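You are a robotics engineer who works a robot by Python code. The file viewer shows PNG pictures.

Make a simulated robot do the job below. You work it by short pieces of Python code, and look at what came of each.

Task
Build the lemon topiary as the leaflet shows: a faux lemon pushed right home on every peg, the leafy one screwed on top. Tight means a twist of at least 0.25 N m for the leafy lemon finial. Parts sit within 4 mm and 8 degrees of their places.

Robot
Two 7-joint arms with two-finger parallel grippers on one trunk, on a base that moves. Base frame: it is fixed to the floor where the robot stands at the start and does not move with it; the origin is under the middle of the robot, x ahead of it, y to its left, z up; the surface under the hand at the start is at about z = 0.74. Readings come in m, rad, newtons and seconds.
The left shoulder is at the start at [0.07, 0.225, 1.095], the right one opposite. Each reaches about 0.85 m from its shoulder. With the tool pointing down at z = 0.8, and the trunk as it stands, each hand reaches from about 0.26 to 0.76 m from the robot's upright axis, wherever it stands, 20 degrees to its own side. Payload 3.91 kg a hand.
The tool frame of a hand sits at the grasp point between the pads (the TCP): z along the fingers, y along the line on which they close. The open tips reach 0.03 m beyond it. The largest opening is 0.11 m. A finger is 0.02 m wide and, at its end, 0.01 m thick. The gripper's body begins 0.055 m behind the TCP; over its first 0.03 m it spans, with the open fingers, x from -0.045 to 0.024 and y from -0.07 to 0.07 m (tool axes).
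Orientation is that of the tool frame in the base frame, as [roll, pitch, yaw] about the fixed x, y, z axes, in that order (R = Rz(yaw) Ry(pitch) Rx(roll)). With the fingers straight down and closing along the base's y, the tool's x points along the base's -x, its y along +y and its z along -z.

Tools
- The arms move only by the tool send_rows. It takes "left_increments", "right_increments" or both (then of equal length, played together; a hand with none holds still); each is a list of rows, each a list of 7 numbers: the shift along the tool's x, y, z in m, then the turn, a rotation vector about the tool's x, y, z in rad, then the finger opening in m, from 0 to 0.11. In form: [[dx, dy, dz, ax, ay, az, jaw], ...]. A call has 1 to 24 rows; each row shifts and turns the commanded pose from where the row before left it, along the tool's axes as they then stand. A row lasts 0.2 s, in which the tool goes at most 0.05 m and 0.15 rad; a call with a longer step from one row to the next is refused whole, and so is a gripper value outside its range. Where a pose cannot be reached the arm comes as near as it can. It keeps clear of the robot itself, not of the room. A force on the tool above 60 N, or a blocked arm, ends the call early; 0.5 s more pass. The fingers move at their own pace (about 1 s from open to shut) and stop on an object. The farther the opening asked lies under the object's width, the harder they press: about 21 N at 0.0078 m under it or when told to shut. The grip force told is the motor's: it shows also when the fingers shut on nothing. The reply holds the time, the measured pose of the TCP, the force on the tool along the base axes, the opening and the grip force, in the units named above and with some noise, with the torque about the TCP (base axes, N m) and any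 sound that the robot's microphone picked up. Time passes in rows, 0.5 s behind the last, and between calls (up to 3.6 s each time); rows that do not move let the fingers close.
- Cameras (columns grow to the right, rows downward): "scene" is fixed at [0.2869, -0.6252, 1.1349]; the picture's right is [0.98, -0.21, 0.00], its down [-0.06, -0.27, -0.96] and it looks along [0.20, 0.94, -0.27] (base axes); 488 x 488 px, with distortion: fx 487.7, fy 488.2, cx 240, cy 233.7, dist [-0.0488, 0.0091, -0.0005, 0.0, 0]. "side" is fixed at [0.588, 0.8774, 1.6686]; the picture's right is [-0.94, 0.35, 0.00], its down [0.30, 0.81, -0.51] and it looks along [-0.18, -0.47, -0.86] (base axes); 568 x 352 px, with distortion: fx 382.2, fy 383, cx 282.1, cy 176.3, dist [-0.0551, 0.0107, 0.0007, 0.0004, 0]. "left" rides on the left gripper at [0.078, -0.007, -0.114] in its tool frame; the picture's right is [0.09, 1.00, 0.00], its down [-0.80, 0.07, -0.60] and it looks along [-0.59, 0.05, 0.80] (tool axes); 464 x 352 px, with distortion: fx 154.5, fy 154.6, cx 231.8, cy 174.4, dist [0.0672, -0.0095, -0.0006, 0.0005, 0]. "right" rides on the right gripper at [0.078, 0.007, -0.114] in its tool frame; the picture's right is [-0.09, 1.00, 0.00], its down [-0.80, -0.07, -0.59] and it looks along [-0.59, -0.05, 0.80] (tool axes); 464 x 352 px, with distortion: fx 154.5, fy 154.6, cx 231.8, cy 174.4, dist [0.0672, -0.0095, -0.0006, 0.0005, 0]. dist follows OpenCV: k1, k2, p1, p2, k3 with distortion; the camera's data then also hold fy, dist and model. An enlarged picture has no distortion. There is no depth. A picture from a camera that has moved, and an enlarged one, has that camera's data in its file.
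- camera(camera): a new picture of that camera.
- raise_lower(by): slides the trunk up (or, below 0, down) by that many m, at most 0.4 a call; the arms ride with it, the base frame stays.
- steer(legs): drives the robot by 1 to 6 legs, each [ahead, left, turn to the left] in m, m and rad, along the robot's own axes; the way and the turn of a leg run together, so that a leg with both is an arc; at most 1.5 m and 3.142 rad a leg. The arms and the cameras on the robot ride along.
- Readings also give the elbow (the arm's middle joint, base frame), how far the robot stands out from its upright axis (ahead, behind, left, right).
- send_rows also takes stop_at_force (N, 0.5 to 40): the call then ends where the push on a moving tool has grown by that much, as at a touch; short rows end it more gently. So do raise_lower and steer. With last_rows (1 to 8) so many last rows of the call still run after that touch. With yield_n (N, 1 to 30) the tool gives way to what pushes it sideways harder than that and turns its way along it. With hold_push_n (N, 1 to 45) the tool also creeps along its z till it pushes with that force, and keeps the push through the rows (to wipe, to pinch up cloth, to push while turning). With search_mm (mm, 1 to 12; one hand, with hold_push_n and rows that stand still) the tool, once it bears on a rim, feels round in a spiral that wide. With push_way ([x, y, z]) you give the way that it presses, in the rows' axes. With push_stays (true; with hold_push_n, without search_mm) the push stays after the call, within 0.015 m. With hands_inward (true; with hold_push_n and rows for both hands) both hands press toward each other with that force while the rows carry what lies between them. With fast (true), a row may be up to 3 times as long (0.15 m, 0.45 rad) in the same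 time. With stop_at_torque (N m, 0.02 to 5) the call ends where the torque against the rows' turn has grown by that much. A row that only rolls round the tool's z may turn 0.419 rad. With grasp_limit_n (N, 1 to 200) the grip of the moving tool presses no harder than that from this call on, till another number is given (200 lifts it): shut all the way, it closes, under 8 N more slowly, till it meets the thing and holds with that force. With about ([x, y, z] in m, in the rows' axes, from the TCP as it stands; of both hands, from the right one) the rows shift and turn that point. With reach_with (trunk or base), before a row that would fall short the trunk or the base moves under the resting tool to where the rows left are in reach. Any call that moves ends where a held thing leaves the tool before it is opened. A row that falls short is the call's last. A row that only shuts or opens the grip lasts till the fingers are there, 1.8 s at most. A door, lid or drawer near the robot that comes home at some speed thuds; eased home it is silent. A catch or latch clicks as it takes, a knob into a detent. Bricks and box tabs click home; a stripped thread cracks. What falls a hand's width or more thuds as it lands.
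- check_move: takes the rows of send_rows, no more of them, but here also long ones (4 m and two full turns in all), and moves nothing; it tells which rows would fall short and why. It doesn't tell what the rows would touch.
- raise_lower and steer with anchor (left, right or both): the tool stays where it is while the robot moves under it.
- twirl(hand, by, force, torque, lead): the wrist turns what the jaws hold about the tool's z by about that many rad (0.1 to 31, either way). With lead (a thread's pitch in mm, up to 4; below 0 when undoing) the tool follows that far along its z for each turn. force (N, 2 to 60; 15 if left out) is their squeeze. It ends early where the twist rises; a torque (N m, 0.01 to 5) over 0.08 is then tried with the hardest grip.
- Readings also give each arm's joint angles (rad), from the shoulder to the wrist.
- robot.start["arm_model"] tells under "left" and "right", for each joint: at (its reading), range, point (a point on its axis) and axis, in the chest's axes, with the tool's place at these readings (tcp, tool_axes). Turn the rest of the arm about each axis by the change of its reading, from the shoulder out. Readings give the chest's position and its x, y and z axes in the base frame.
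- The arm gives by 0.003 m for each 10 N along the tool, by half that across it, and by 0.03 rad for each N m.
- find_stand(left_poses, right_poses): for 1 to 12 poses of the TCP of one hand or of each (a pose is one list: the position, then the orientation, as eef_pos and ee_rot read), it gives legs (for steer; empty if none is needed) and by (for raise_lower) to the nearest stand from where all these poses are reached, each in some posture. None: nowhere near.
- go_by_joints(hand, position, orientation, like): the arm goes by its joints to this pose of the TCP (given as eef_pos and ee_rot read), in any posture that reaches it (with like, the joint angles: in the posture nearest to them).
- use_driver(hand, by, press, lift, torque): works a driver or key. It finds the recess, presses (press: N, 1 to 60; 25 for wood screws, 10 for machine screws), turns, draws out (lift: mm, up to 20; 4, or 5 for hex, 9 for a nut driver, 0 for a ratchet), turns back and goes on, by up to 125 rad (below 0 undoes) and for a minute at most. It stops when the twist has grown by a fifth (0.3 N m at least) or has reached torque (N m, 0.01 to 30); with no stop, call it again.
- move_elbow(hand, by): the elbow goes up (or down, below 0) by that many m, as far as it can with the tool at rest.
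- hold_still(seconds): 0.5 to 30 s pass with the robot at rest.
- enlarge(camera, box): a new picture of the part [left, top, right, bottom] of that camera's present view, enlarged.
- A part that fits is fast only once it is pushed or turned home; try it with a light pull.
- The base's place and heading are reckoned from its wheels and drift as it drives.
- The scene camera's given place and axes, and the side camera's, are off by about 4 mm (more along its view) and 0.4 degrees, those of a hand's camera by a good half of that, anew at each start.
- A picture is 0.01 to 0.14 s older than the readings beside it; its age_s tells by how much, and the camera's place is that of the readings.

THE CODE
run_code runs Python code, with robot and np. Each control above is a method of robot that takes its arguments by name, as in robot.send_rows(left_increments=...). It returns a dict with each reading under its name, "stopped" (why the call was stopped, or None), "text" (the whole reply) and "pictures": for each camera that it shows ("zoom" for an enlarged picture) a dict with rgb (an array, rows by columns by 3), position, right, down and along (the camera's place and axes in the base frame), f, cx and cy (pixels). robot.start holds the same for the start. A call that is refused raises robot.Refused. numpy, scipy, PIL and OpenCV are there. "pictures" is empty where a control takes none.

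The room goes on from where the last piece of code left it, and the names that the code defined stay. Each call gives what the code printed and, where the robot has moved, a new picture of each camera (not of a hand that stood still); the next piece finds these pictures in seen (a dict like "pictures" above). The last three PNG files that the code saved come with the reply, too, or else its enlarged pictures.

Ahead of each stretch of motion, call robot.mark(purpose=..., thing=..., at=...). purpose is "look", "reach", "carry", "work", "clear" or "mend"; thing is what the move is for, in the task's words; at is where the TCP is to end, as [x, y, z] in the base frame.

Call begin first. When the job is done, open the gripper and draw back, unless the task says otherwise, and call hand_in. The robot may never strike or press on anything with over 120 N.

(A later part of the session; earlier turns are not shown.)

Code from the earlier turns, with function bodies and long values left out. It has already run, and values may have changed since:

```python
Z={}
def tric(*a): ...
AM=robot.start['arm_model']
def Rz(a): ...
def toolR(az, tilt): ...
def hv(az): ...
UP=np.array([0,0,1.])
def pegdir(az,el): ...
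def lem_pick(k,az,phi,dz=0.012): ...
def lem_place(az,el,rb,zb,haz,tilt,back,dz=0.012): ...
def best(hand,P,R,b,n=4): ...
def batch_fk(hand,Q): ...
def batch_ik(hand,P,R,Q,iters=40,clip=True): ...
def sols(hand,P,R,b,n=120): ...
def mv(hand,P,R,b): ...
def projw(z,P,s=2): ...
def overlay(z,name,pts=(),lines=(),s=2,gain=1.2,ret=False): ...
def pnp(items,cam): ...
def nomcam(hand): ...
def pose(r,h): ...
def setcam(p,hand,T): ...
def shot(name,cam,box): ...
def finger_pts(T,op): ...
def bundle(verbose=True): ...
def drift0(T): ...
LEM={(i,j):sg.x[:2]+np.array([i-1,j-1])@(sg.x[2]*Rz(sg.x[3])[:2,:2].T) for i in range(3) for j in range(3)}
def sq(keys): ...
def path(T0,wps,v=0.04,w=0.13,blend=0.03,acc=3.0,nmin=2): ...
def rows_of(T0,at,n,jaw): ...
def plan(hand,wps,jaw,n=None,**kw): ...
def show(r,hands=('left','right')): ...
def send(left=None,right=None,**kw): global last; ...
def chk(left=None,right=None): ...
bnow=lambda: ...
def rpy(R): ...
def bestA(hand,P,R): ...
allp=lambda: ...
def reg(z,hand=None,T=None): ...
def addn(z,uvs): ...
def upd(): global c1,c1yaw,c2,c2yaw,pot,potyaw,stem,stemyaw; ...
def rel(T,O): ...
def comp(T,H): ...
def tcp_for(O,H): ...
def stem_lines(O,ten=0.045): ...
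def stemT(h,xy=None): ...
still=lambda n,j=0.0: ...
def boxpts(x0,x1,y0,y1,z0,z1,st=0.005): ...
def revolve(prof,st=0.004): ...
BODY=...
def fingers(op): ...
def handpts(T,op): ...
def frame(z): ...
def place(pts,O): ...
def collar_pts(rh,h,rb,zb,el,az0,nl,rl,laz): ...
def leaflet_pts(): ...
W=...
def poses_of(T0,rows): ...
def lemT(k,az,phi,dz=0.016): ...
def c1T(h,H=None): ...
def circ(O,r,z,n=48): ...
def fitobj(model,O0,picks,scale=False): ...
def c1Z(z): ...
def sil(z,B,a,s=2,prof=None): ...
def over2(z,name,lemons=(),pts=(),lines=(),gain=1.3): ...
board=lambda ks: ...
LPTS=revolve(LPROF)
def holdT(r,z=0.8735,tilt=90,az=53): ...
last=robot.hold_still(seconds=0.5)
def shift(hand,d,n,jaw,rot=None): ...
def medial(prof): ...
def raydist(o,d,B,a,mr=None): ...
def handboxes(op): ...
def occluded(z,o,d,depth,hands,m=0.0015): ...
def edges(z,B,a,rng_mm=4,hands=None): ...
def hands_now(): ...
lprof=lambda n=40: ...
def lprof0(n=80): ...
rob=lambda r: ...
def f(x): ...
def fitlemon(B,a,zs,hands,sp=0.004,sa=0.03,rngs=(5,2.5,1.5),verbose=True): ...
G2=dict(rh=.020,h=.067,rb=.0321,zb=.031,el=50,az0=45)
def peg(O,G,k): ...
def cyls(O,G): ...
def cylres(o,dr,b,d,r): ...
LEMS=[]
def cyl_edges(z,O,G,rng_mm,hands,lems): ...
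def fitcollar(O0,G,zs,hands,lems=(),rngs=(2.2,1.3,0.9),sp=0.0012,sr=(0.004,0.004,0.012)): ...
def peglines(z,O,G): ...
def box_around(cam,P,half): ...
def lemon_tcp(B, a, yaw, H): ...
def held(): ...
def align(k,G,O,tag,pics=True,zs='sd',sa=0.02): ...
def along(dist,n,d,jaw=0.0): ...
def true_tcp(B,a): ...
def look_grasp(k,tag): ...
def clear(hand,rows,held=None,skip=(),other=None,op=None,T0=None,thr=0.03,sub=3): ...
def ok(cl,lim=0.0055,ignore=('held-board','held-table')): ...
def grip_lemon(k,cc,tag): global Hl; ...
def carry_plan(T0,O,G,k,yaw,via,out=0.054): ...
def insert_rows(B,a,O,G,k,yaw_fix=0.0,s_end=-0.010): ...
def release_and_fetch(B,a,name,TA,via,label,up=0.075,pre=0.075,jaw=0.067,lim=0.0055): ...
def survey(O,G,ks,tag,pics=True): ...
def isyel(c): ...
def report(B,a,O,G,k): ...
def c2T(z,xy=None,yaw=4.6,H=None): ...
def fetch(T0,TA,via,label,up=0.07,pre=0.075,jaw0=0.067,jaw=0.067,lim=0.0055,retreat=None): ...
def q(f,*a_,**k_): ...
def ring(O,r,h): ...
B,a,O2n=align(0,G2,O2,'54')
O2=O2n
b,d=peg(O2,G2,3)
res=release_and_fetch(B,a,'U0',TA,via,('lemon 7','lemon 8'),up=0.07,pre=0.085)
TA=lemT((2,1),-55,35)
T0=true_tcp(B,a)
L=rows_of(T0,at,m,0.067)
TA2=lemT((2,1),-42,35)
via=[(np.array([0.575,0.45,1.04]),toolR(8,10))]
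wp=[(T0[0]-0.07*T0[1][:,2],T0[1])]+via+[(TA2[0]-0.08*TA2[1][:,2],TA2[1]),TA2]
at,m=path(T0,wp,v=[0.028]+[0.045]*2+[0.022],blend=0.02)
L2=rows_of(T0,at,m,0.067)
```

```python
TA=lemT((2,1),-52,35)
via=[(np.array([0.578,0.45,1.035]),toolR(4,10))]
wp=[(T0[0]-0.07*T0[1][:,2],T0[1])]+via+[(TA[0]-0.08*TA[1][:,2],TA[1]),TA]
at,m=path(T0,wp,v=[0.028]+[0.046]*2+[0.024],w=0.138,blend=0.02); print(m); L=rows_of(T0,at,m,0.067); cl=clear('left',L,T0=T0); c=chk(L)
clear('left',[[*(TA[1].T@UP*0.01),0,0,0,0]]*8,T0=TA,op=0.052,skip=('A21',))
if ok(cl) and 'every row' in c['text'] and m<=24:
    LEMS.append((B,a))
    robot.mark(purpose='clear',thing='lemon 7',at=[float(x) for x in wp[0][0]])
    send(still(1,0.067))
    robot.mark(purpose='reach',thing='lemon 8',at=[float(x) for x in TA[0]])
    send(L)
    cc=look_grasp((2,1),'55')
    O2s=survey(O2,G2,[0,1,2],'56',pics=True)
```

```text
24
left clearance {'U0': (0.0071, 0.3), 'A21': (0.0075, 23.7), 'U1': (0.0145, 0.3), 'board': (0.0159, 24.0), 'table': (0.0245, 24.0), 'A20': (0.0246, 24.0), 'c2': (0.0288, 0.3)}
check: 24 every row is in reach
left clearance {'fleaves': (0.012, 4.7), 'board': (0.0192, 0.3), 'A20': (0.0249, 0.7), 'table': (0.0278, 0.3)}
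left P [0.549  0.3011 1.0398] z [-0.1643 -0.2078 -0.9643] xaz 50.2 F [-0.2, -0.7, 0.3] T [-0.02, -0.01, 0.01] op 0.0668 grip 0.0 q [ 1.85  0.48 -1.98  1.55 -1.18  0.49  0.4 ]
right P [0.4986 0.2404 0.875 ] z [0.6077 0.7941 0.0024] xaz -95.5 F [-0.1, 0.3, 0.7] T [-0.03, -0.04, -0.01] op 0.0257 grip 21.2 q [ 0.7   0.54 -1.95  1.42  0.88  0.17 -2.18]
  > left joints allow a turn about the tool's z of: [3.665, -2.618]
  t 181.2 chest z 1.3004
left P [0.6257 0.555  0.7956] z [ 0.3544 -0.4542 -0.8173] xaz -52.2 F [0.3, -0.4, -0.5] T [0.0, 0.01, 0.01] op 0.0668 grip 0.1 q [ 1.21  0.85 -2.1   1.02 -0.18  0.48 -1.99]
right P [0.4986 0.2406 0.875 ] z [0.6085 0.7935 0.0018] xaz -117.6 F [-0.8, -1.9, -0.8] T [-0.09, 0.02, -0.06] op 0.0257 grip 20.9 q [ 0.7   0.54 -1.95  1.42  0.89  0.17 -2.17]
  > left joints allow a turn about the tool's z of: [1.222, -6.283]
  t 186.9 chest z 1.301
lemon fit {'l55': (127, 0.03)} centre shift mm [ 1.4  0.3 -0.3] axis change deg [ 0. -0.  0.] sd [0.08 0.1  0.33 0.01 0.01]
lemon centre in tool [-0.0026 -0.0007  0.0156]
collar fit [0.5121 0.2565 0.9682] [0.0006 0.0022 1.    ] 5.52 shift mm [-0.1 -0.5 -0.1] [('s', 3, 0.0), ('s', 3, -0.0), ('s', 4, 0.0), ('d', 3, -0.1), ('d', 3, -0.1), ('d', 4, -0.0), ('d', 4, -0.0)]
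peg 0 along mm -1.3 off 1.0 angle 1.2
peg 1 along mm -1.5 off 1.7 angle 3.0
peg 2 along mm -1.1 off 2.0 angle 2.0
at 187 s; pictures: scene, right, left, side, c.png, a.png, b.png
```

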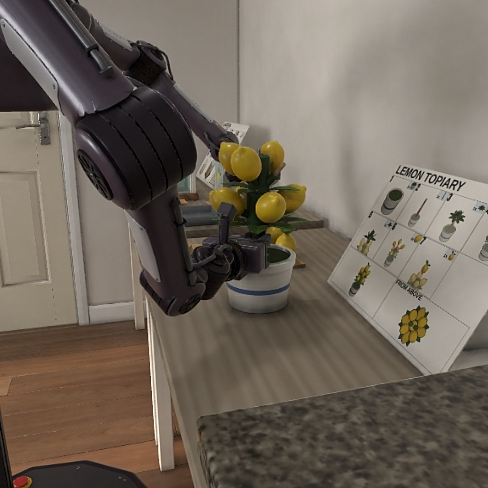

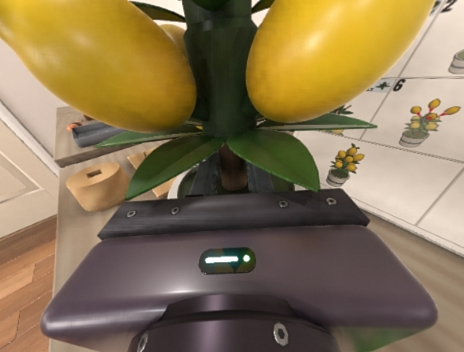

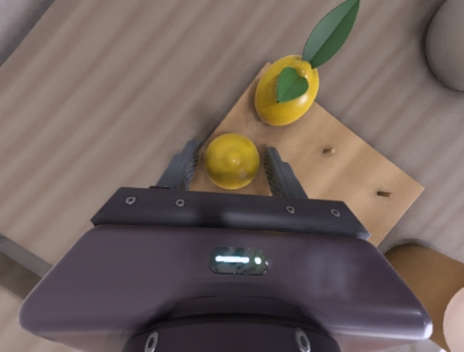

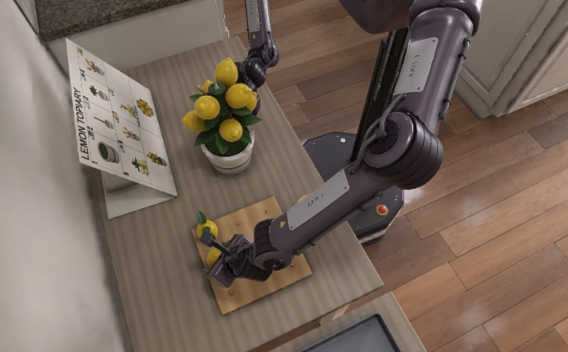

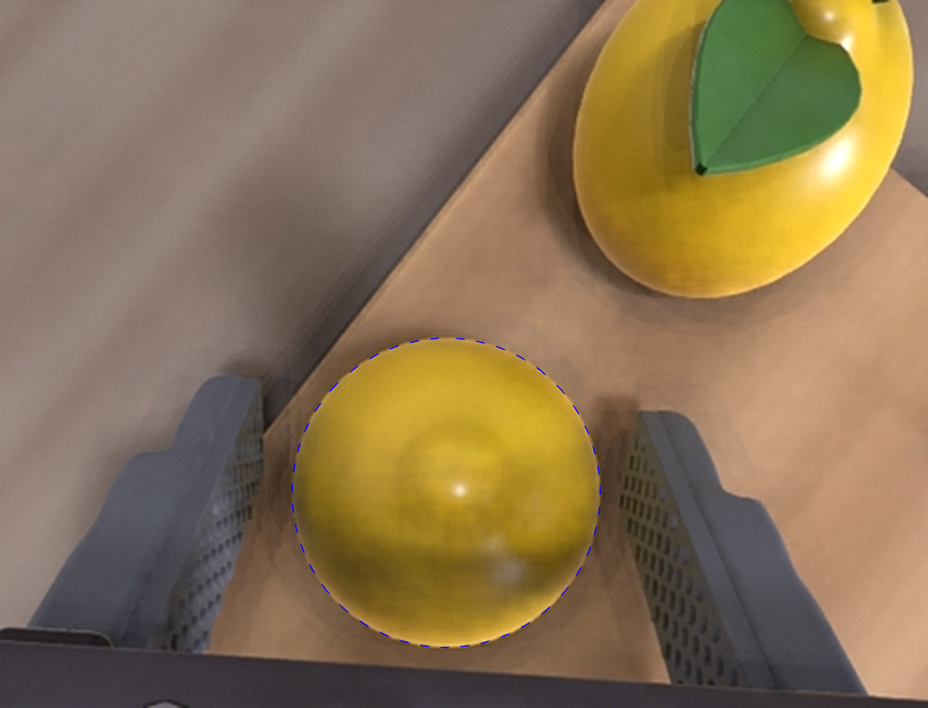

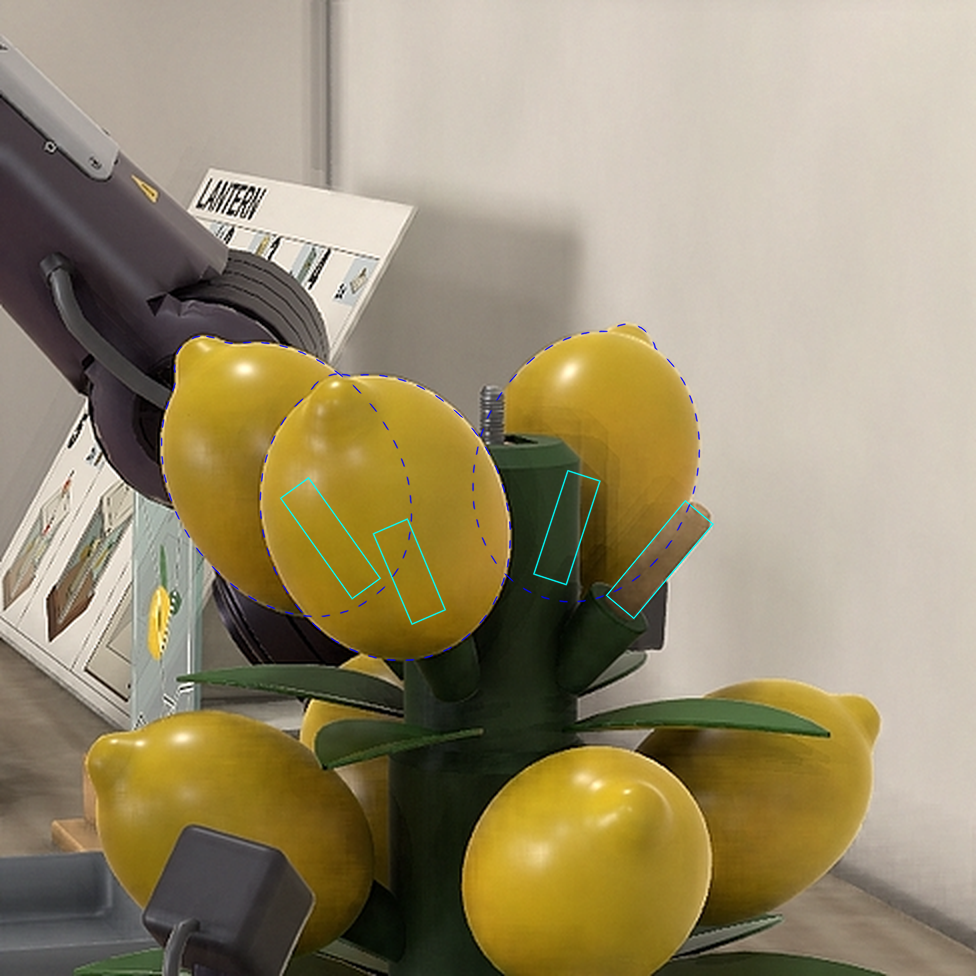

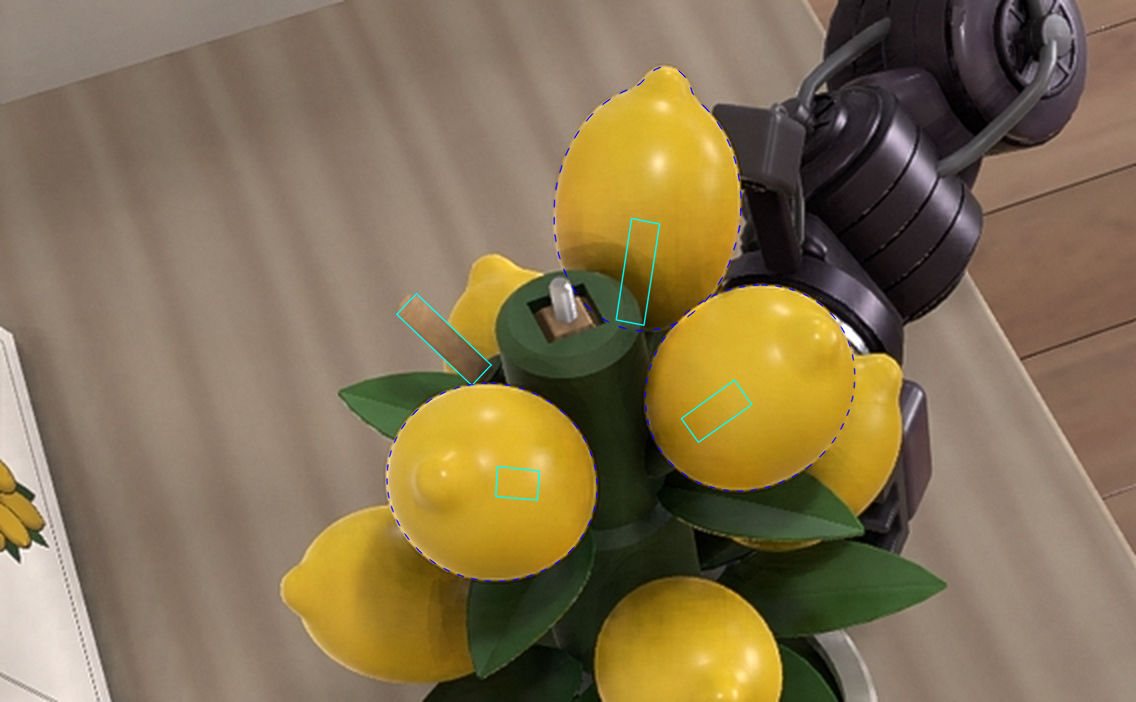

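```python
O2=O2s
shot('lf1','left',[220,0,390,135]); shot('df1','side',box_around('side',np.r_[LEM[(2,0)],0.80],0.06))
Tt=grip_lemon((2,1),cc,'57')
L,good,Tp=carry_plan(Tt,O2,G2,3,12.5,[(np.array([0.61,0.48,0.97]),320,80,4),(np.array([0.585,0.345,1.09]),320,66,9),(np.array([0.572,0.225,1.07]),320,54,12)])
print(good,len(L),Tp(0.039))
if good:
    robot.mark(purpose='carry',thing='lemon 8',at=[float(x) for x in Tp(0)[0]])
    send(L+still(1))
    B,a,O2n=align(3,G2,O2,'58')
```

```text
left P [0.6244 0.5583 0.7947] z [ 0.3554 -0.4556 -0.8162] xaz -52.1 F [0.0, -0.5, 0.9] T [0.03, -0.02, -0.03] op 0.0511 grip 20.7 q [ 1.2   0.85 -2.1   1.01 -0.18  0.49 -1.99]
right P [0.4985 0.2406 0.875 ] z [0.6093 0.7929 0.0018] xaz -123.5 F [0.1, -1.3, -0.3] T [-0.08, -0.04, -0.07] op 0.0257 grip 20.4 q [ 0.7   0.54 -1.95  1.42  0.89  0.17 -2.17]
  > left joints allow a turn about the tool's z of: [1.222, -6.283]
  t 188.2 chest z 1.301
lemon fit {'l57': (103, 0.01)} centre shift mm [ 2.1  0.8 -0.1] axis change deg [ 0.  0. -0.] sd [0.1  0.11 0.34 0.01 0.01]
in hand [ 0.0008 -0.0005  0.0167] [ 0.5778 -0.0003 -0.8162]
left clearance {'held-board': (0.0012, 0.3), 'fleaves': (0.0088, 4.3), 'held-fleaves': (0.0093, 4.7), 'held-c2': (0.0096, 20.0), 'held-table': (0.0098, 0.3), 'board': (0.017, 0.3), 'table': (0.0257, 0.3), 'A20': (0.0259, 1.3), 'held-A20': (0.0283, 0.3)}
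check: 20 every row is in reach
left clearance {'U2': (0.0154, 1.0), 'U0': (0.0171, 1.0), 'c2': (0.0287, 1.0)}
True 20 (array([0.5728, 0.2062, 1.0711]), array([[ 0.7687, -0.6364, -0.064 ],
       [-0.6345, -0.7713,  0.0498],
       [-0.0811,  0.0023, -0.9967]]))
left P [0.5738 0.2051 1.0703] z [-0.0665  0.0482 -0.9966] xaz -39.8 F [-0.5, -1.0, -0.2] T [0.0, -0.02, -0.06] op 0.0511 grip 21.1 q [ 1.98 -0.02 -2.1   1.26 -1.25  0.6  -1.03]
right P [0.4984 0.2401 0.875 ] z [0.6069 0.7947 0.0014] xaz -88.6 F [-1.1, -0.2, -0.6] T [-0.04, 0.03, 0.01] op 0.0257 grip 21.2 q [ 0.7   0.54 -1.95  1.43  0.88  0.17 -2.18]
  > left joints allow a turn about the tool's z of: [2.269, -4.014]
  t 193.3 chest z 1.298
lemon fit {'s58': (107, 0.15), 'd58': (77, 0.17)} centre shift mm [-0.5  0.1 -1.5] axis change deg [0.4 0.5 0. ] sd [0.08 0.17 0.09 0.41 0.7 ]
collar fit [0.5121 0.2558 0.9681] [0.0005 0.0015 1.    ] 5.66 shift mm [-0.1 -0.7 -0.1] [('s', 3, -0.0), ('s', 3, -0.0), ('s', 4, 0.1), ('d', 3, -0.1), ('d', 3, -0.1), ('d', 4, -0.1), ('d', 4, 0.1)]
along 37.7 mm; off tangential -0.3, normal -1.8 mm; tilt tangential 0.5, normal -0.0 deg
at 193 s; pictures: scene, right, left, side, a.png, b.png
```

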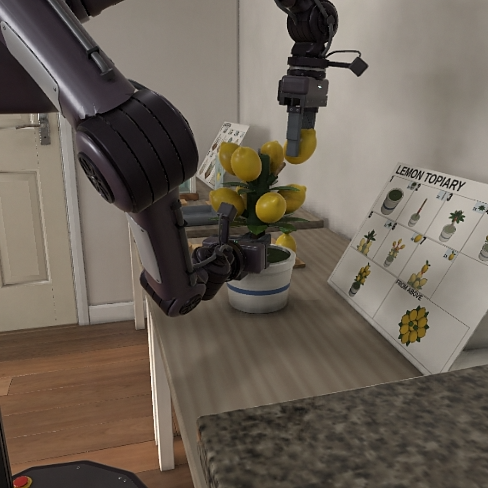

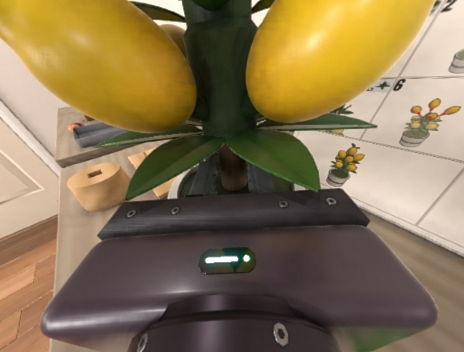

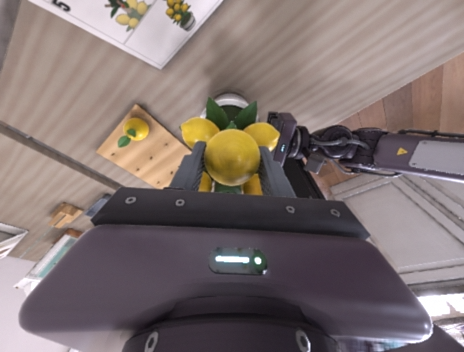

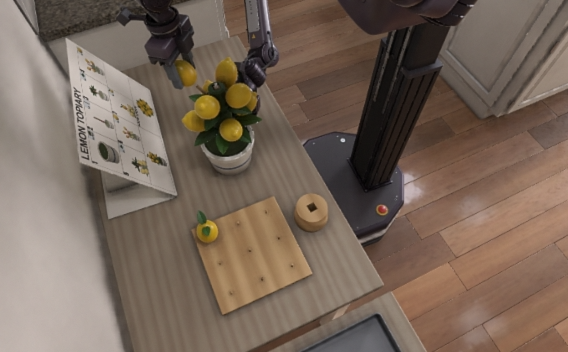

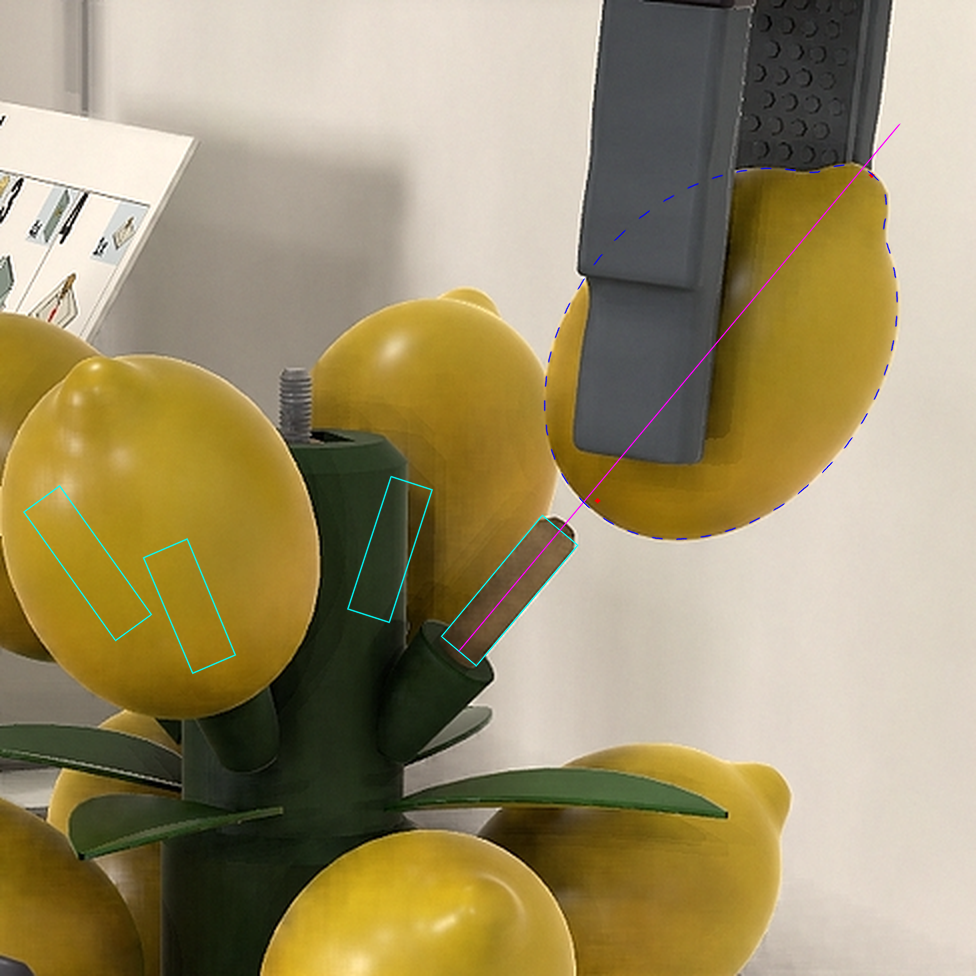

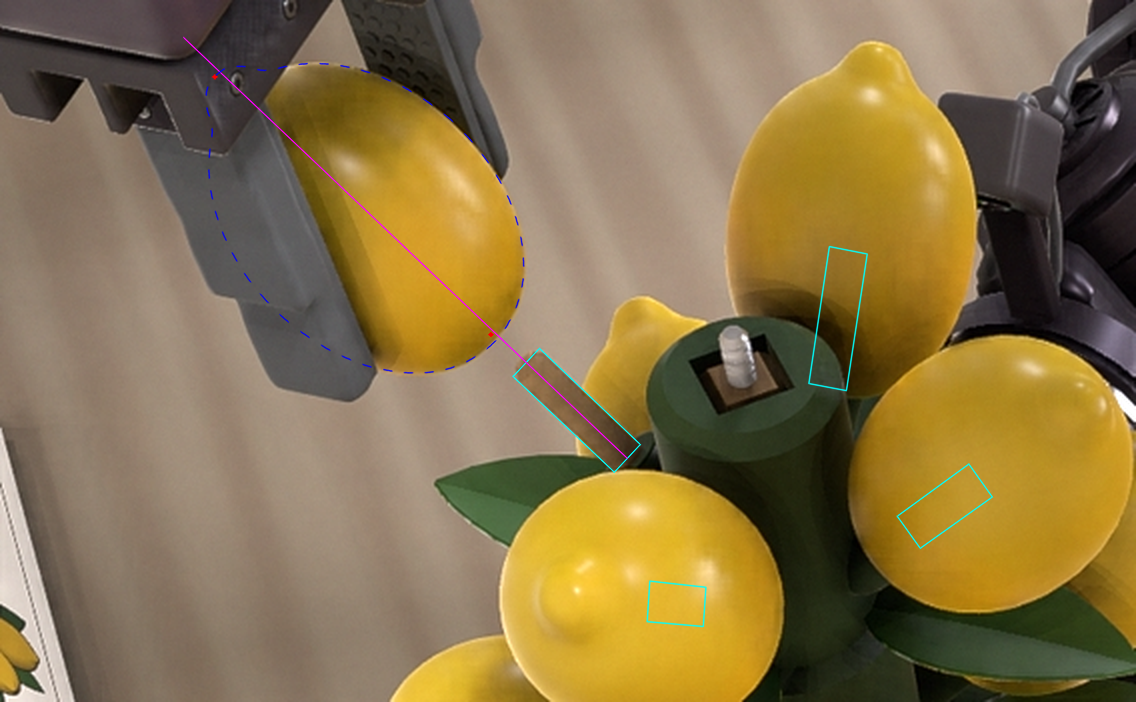

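```python
O2=O2n
rows=insert_rows(B,a,O2,G2,3,s_end=-0.012)
robot.mark(purpose='work',thing='lemon 8 onto its upper peg',at=[float(x) for x in Tp(0)[0]])
send(rows,stop_at_force=8)
B,a,O2n=align(3,G2,O2,'59')
```

```text
STOPPED: stopped in row 14 (left hand): the force on the tool changed by as much as was asked; the commanded pose now lies on the row's line, as far along as the tool got
left P [0.5519 0.2234 1.0407] z [-0.0693  0.0479 -0.9964] xaz -39.8 F [0.5, -0.6, 0.8] T [-0.02, 0.02, 0.01] op 0.0511 grip 20.6 q [ 1.94  0.07 -2.09  1.41 -1.21  0.49 -0.96]
right P [0.4984 0.2402 0.875 ] z [0.6061 0.7953 0.0032] xaz -95.3 F [-1.2, 0.3, -0.5] T [-0.01, -0.04, 0.01] op 0.0257 grip 20.7 q [ 0.7   0.54 -1.95  1.43  0.88  0.17 -2.18]
  > left joints allow a turn about the tool's z of: [2.443, -4.014]
  > stopped in row 14 (left hand): the force on the tool changed by as much as was asked; the commanded pose now lies on the row's line, as far along as the tool got
  t 196.6 chest z 1.2979
lemon fit {'s59': (114, 0.1), 'd59': (32, 0.19)} centre shift mm [ 0.5 -0.4 -0.2] axis change deg [0.5 0.7 0.1] sd [0.09 0.21 0.09 0.43 0.69]
collar fit [0.5115 0.2558 0.9681] [0.0001 0.0016 1.    ] 5.66 shift mm [-0.6  0.   0. ] [('d', 4, -0.1), ('d', 4, 0.0)]
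along -1.4 mm; off tangential 0.4, normal 0.6 mm; tilt tangential 0.9, normal -0.0 deg
at 197 s; pictures: scene, right, left, side, a.png, b.png
```

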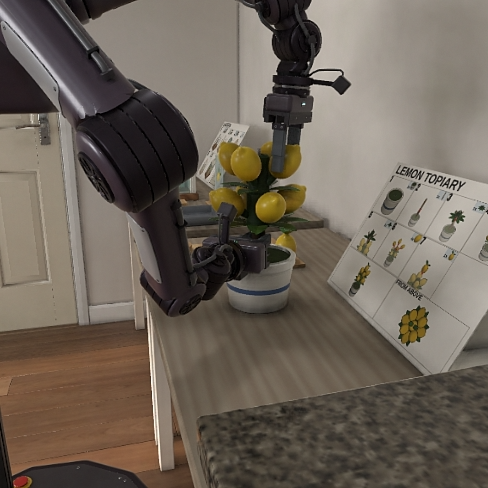

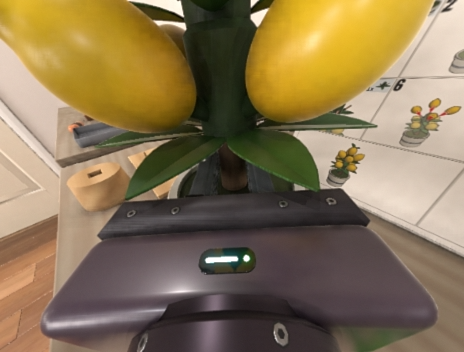

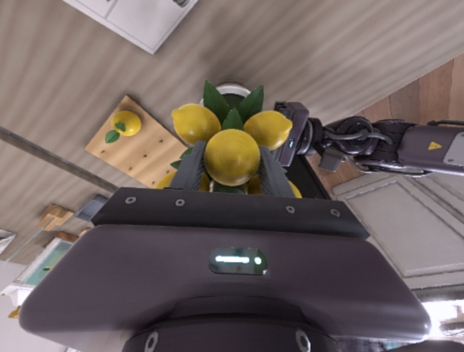

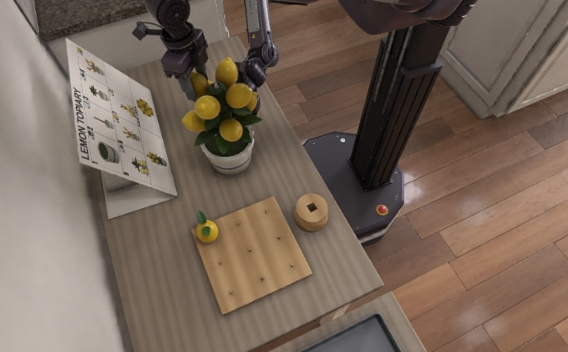

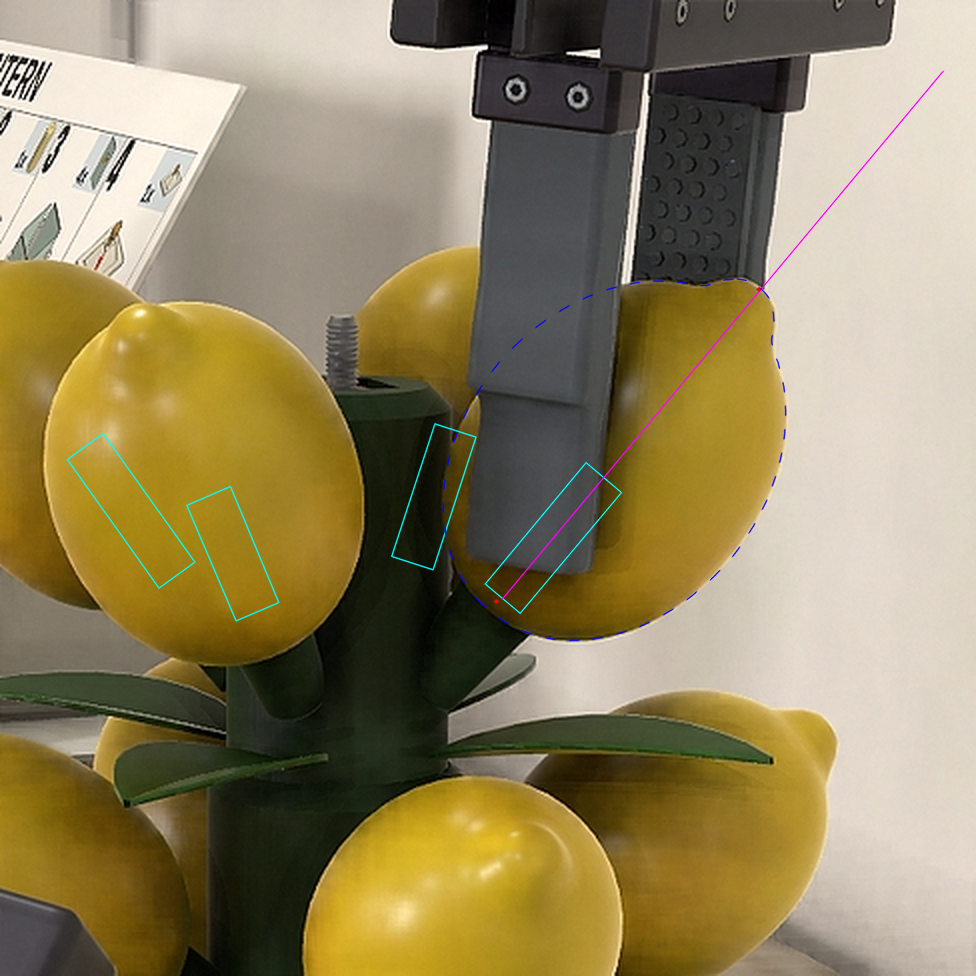

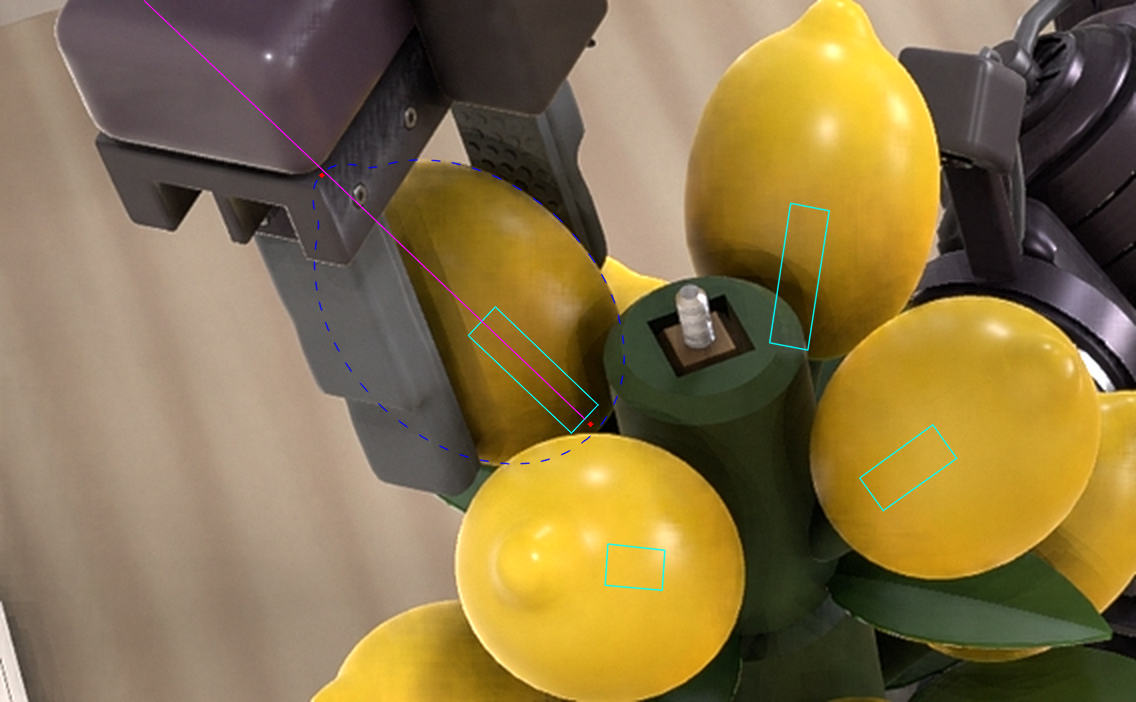

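```python
O2=O2n; B8,a8=B,a
F0=np.r_[LEM[(2,0)],0.7486]
shot('df2','side',box_around('side',F0+UP*0.05,0.065)); shot('lf2','left',[90,90,170,170]); shot('sf2','scene',box_around('scene',F0+UP*0.05,0.075))
pts=W['fleaves'][::max(1,len(W['fleaves'])//80)]
over2('df2','a',[(F0,UP)],pts); over2('lf1','b',[(F0,UP)],pts); over2('lf2','c',[(F0,UP)],pts)
print(W['fleaves'].min(0)-F0,W['fleaves'].max(0)-F0, LPTS.min(0),LPTS.max(0))
```

```text
[-0.0145 -0.0387  0.0694] [0.0145 0.0387 0.0894] [-0.0261 -0.0261  0.    ] [0.0261 0.0261 0.073 ]
at 197 s; pictures: a.png, b.png, c.png
```

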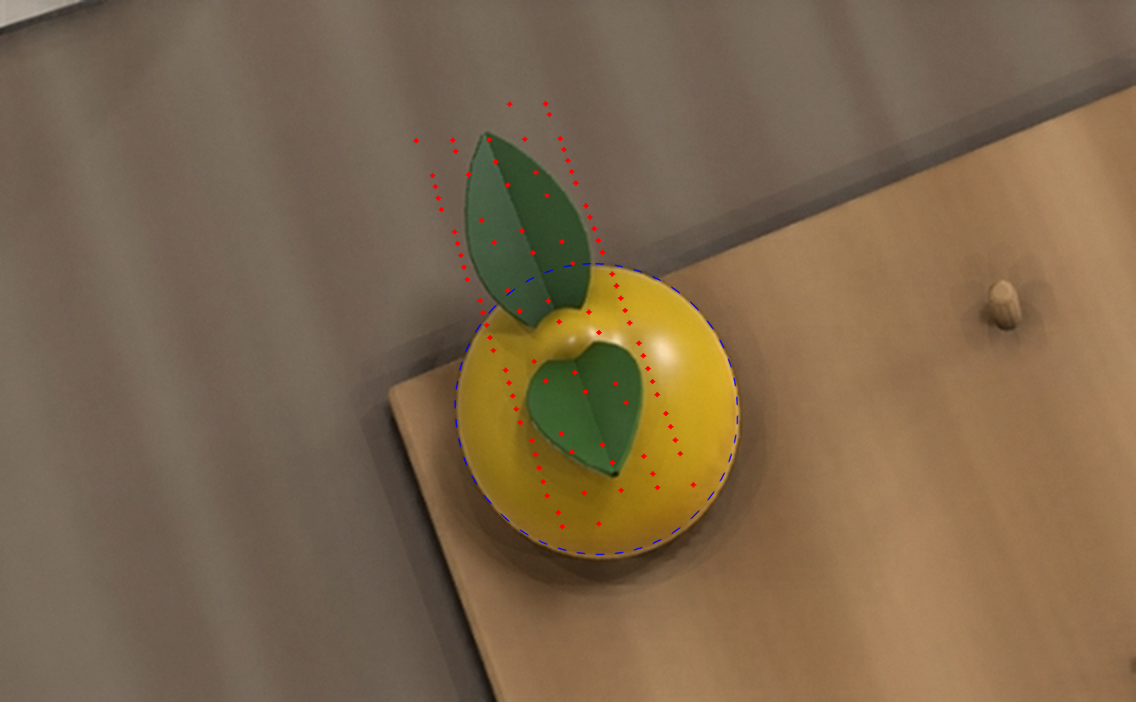

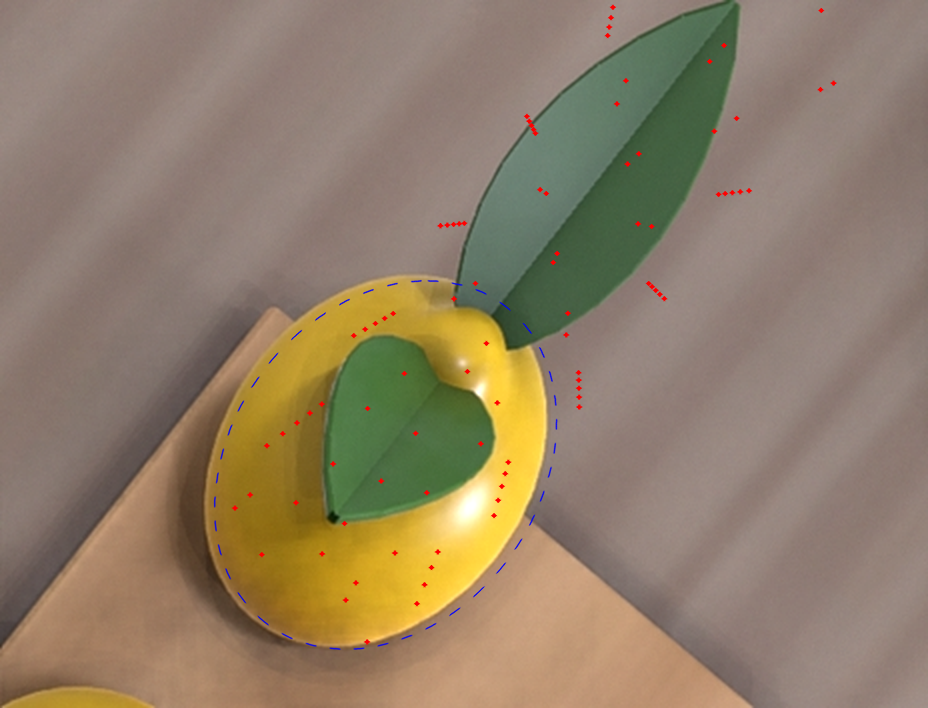

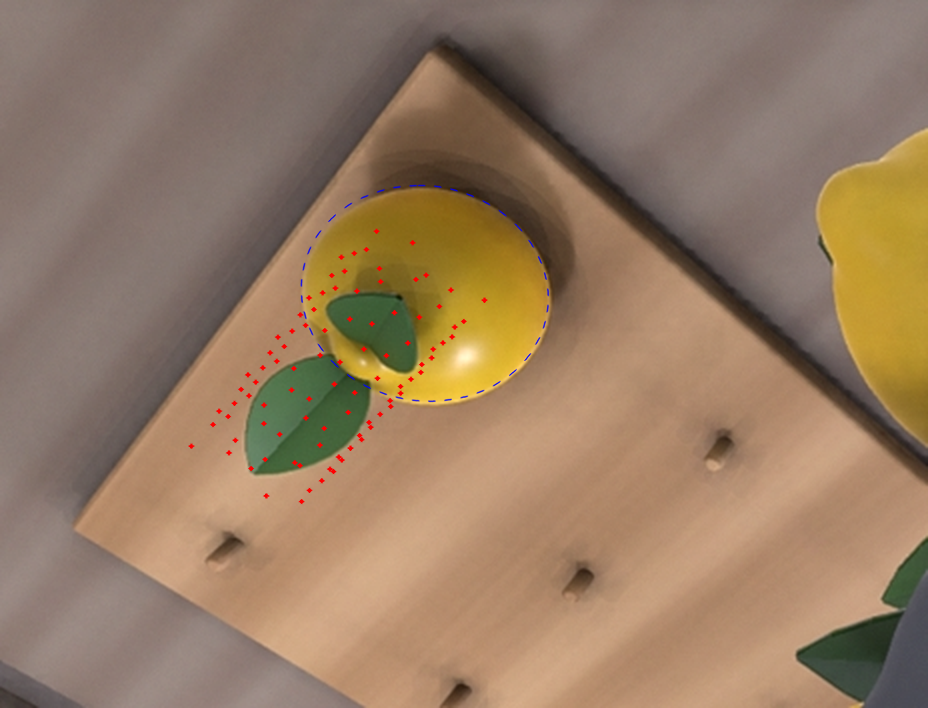

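```python
print(BODY.min(0),BODY.max(0))
for z in ('df2','lf1','lf2'): print(Z[z]['rgb'].shape)
```

```text
[-0.0498 -0.066  -0.24  ] [ 0.108  0.066 -0.055]
(351, 568, 3)
(354, 464, 3)
(354, 464, 3)
at 197 s; pictures: none, as the robot has not moved
```

```python
t1=tric(('df2',(486,132)),('lf1',(735,2)),('lf2',(400,297))); t2=tric(('df2',(615,475)),('lf1',(333,518)),('lf2',(255,473)))
print(t1,t2)
Bf,af=fitlemon(F0,UP,['df2','lf2'],hands_now(),sa=1e-4,sp=0.003); print(Bf)
g=lambda t:(t[0] if isinstance(t,tuple) else t)
print(g(t1)-Bf,g(t2)-Bf, np.degrees(np.arctan2(*(g(t2)-g(t1))[[1,0]])))
print(AM['left']['range'])
for az in (-86,94):
    Q,mg=bestA('left',F0+UP*0.053,toolR(az,0)); print('pick',az,mg,Q)
for az in (-176,-130,-86,-40,0,50,94,140):
    for z in (1.088,1.115):
        Q,mg=bestA('left',np.array([0.5121,0.2562,z]),toolR(az,0)); print('top',az,z,round(mg,2),Q)
print(last.keys())
```

```text
[0.6372 0.4334 0.8346] [0.632  0.5071 0.8342]
lemon fit {'df2': (111, 0.37), 'lf2': (150, 0.31)} centre shift mm [-0.5  0.6 -0.6] axis change deg [ 0.  0. -0.] sd [0.08 0.1  0.15 0.01 0.01]
[0.6339 0.4702 0.748 ]
[ 0.0033 -0.0367  0.0866] [-0.0018  0.0369  0.0862] 93.97462496408922
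[[-1.15192, 2.96706], [-0.40143, 2.56563], [-2.56563, 2.56563], [0.03491, 2.51327], [-1.46608, 1.46608], [-2.00713, 2.00713], [-3.00197, 3.00197]]
pick -86 0.5818988498057583 [ 0.5927  0.1805 -0.0082  0.8284 -0.8461 -1.3618  2.3806]
pick 94 0.5810102707001454 [ 0.5916  0.1796 -0.0071  0.83   -0.8439 -1.3631 -0.7634]
top -176 1.088 0.41 [ 2.176   0.2639 -2.1512  1.7769 -1.0566  0.4936  3.1101]
top -176 1.115 0.39 [ 2.2398  0.2657 -2.1439  1.7763 -1.0724  0.5586  3.1047]
top -130 1.088 0.37 [ 2.2087  0.2457 -2.1922  1.785  -1.0062  0.5156 -2.3481]
top -130 1.115 0.37 [ 2.2834  0.2418 -2.1985  1.7875 -1.0033  0.5878 -2.3454]
top -86 1.088 0.35 [ 2.1357  0.2848 -2.101   1.7673 -1.1156  0.4656 -1.6276]
top -86 1.115 0.36 [ 2.293   0.2363 -2.2105  1.7902 -0.9874  0.594  -1.5704]
top -40 1.088 0.41 [ 2.1765  0.2641 -2.1518  1.7776 -1.0559  0.4937 -0.799 ]
top -40 1.115 0.38 [ 2.2313  0.2705 -2.1332  1.7747 -1.0856  0.5525 -0.8104]
top 0 1.088 0.41 [ 2.1835  0.2603 -2.1603  1.7794 -1.0455  0.4984 -0.0962]
top 0 1.115 0.41 [ 2.2504  0.2606 -2.1569  1.7797 -1.0562  0.5655 -0.0994]
top 50 1.088 0.39 [ 2.165   0.2701 -2.1372  1.7748 -1.0731  0.4858  0.7646]
top 50 1.115 0.4 [ 2.2575  0.2566 -2.1657  1.7814 -1.045   0.5703  0.7782]
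top 94 1.088 0.41 [ 2.182   0.2608 -2.1585  1.7787 -1.0476  0.4975  1.5436]
top 94 1.115 0.4 [ 2.2599  0.2551 -2.1687  1.7818 -1.0412  0.572   1.5478]
top 140 1.088 0.39 [ 2.1655  0.2694 -2.1381  1.7744 -1.0722  0.4864  2.3356]
top 140 1.115 0.36 [ 2.22    0.2756 -2.1192  1.7714 -1.1024  0.5449  2.3241]
dict_keys(['stopped', 'text', 'clock', 'left_eef_pos', 'left_ee_rot', 'left_wrist_force', 'left_wrist_torque', 'left_opening', 'left_finger_force', 'left_joint angles', 'left_elbow', 'right_eef_pos', 'right_ee_rot', 'right_wrist_force', 'right_wrist_torque', 'right_opening', 'right_finger_force', 'right_joint angles', 'right_elbow', "left joints allow a turn about the tool's z of", 'trunk travel left (down, up)', 'robot x, y, heading', 'stands out', 'chest position', 'chest axes', 'stopped in row 14 (left hand)', 'pictures'])
at 197 s; pictures: none, as the robot has not moved
```

```python
LEM[(2,0)]=np.array([0.6341,0.4699])
TA=lemT((2,0),90,0,dz=0.022)
T0=true_tcp(B8,a8); W['U3']=place(LPTS,(B8,frame(a8)))
wp=[(T0[0]-0.062*T0[1][:,2],T0[1]),(np.array([0.60,0.35,1.105]),toolR(8,-2)),(TA[0]+UP*0.085,toolR(82,0)),TA]
at,m=path(T0,wp,v=[0.03,0.046,0.046,0.027],w=0.143,blend=0.02); print(m); L=rows_of(T0,at,m,0.067)
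cl=clear('left',L,T0=T0); c=chk(L); print(np.abs(np.array(L)[:,3:6]).max(), np.linalg.norm(np.array(L)[:,3:6],axis=1).max())
if ok(cl) and 'every row' in c['text'] and m<=24:
    LEMS.append((B8,a8))
    robot.mark(purpose='clear',thing='lemon 8',at=[float(x) for x in wp[0][0]])
    send(still(1,0.067))
    robot.mark(purpose='reach',thing='leafy lemon finial',at=[float(x) for x in TA[0]])
    send(L)
    cc=look_grasp((2,0),'60')
    O2s=survey(O2,G2,[0,1,2,3],'61',pics=True)
```

```text
24
left clearance {'U3': (0.0071, 0.7), 'A20': (0.0072, 23.7), 'U2': (0.0138, 0.3), 'U0': (0.016, 0.7), 'fleaves': (0.0192, 20.0), 'board': (0.025, 24.0), 'c2': (0.0287, 0.3)}
check: 24 every row is in reach
0.13753518514455323 0.13759302262973172
left P [0.5525 0.2236 1.0401] z [-0.0693  0.0479 -0.9964] xaz -39.8 F [0.5, -0.8, -0.9] T [-0.01, 0.02, 0.03] op 0.0668 grip 0.0 q [ 1.94  0.07 -2.09  1.4  -1.21  0.49 -0.97]
right P [0.4985 0.2401 0.875 ] z [0.6069 0.7947 0.0022] xaz -87.7 F [-0.4, 0.7, 1.6] T [-0.02, 0.04, 0.03] op 0.0257 grip 21.3 q [ 0.7   0.54 -1.95  1.43  0.88  0.17 -2.18]
  > left joints allow a turn about the tool's z of: [2.443, -4.014]
  t 197.4 chest z 1.298
left P [0.6342 0.4712 0.8045] z [ 0.0046  0.001  -1.    ] xaz 90.2 F [-0.1, -0.6, -0.5] T [0.0, 0.0, -0.02] op 0.0668 grip 0.0 q [ 1.34  0.4  -2.08  0.82 -0.97  0.22  0.55]
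right P [0.4985 0.2404 0.875 ] z [0.6077 0.7941 0.0039] xaz -92.1 F [-0.7, -0.3, -0.5] T [-0.02, 0.0, -0.02] op 0.0257 grip 21.1 q [ 0.71  0.55 -1.95  1.44  0.88  0.16 -2.18]
  > left joints allow a turn about the tool's z of: [3.84, -6.283]
  t 202.9 chest z 1.2956
lemon fit {'l60': (142, 0.16)} centre shift mm [-0.9 -0.2 -1.2] axis change deg [-0. -0. -0.] sd [0.09 0.19 0.43 0.01 0.01]
lemon centre in tool [-0.0015 -0.0011  0.0241]
collar fit [0.5118 0.2558 0.9681] [0.0003 0.0015 1.    ] 5.66 shift mm [ 0.3 -0.1 -0. ] [('d', 4, -0.0)]
peg 0 along mm -0.8 off 2.0 angle 1.4
peg 1 along mm -1.0 off 2.3 angle 2.9
peg 2 along mm -1.5 off 1.2 angle 1.9
peg 3 along mm -1.4 off 0.7 angle 0.6
at 203 s; pictures: scene, right, left, side, c.png, a.png, b.png
```

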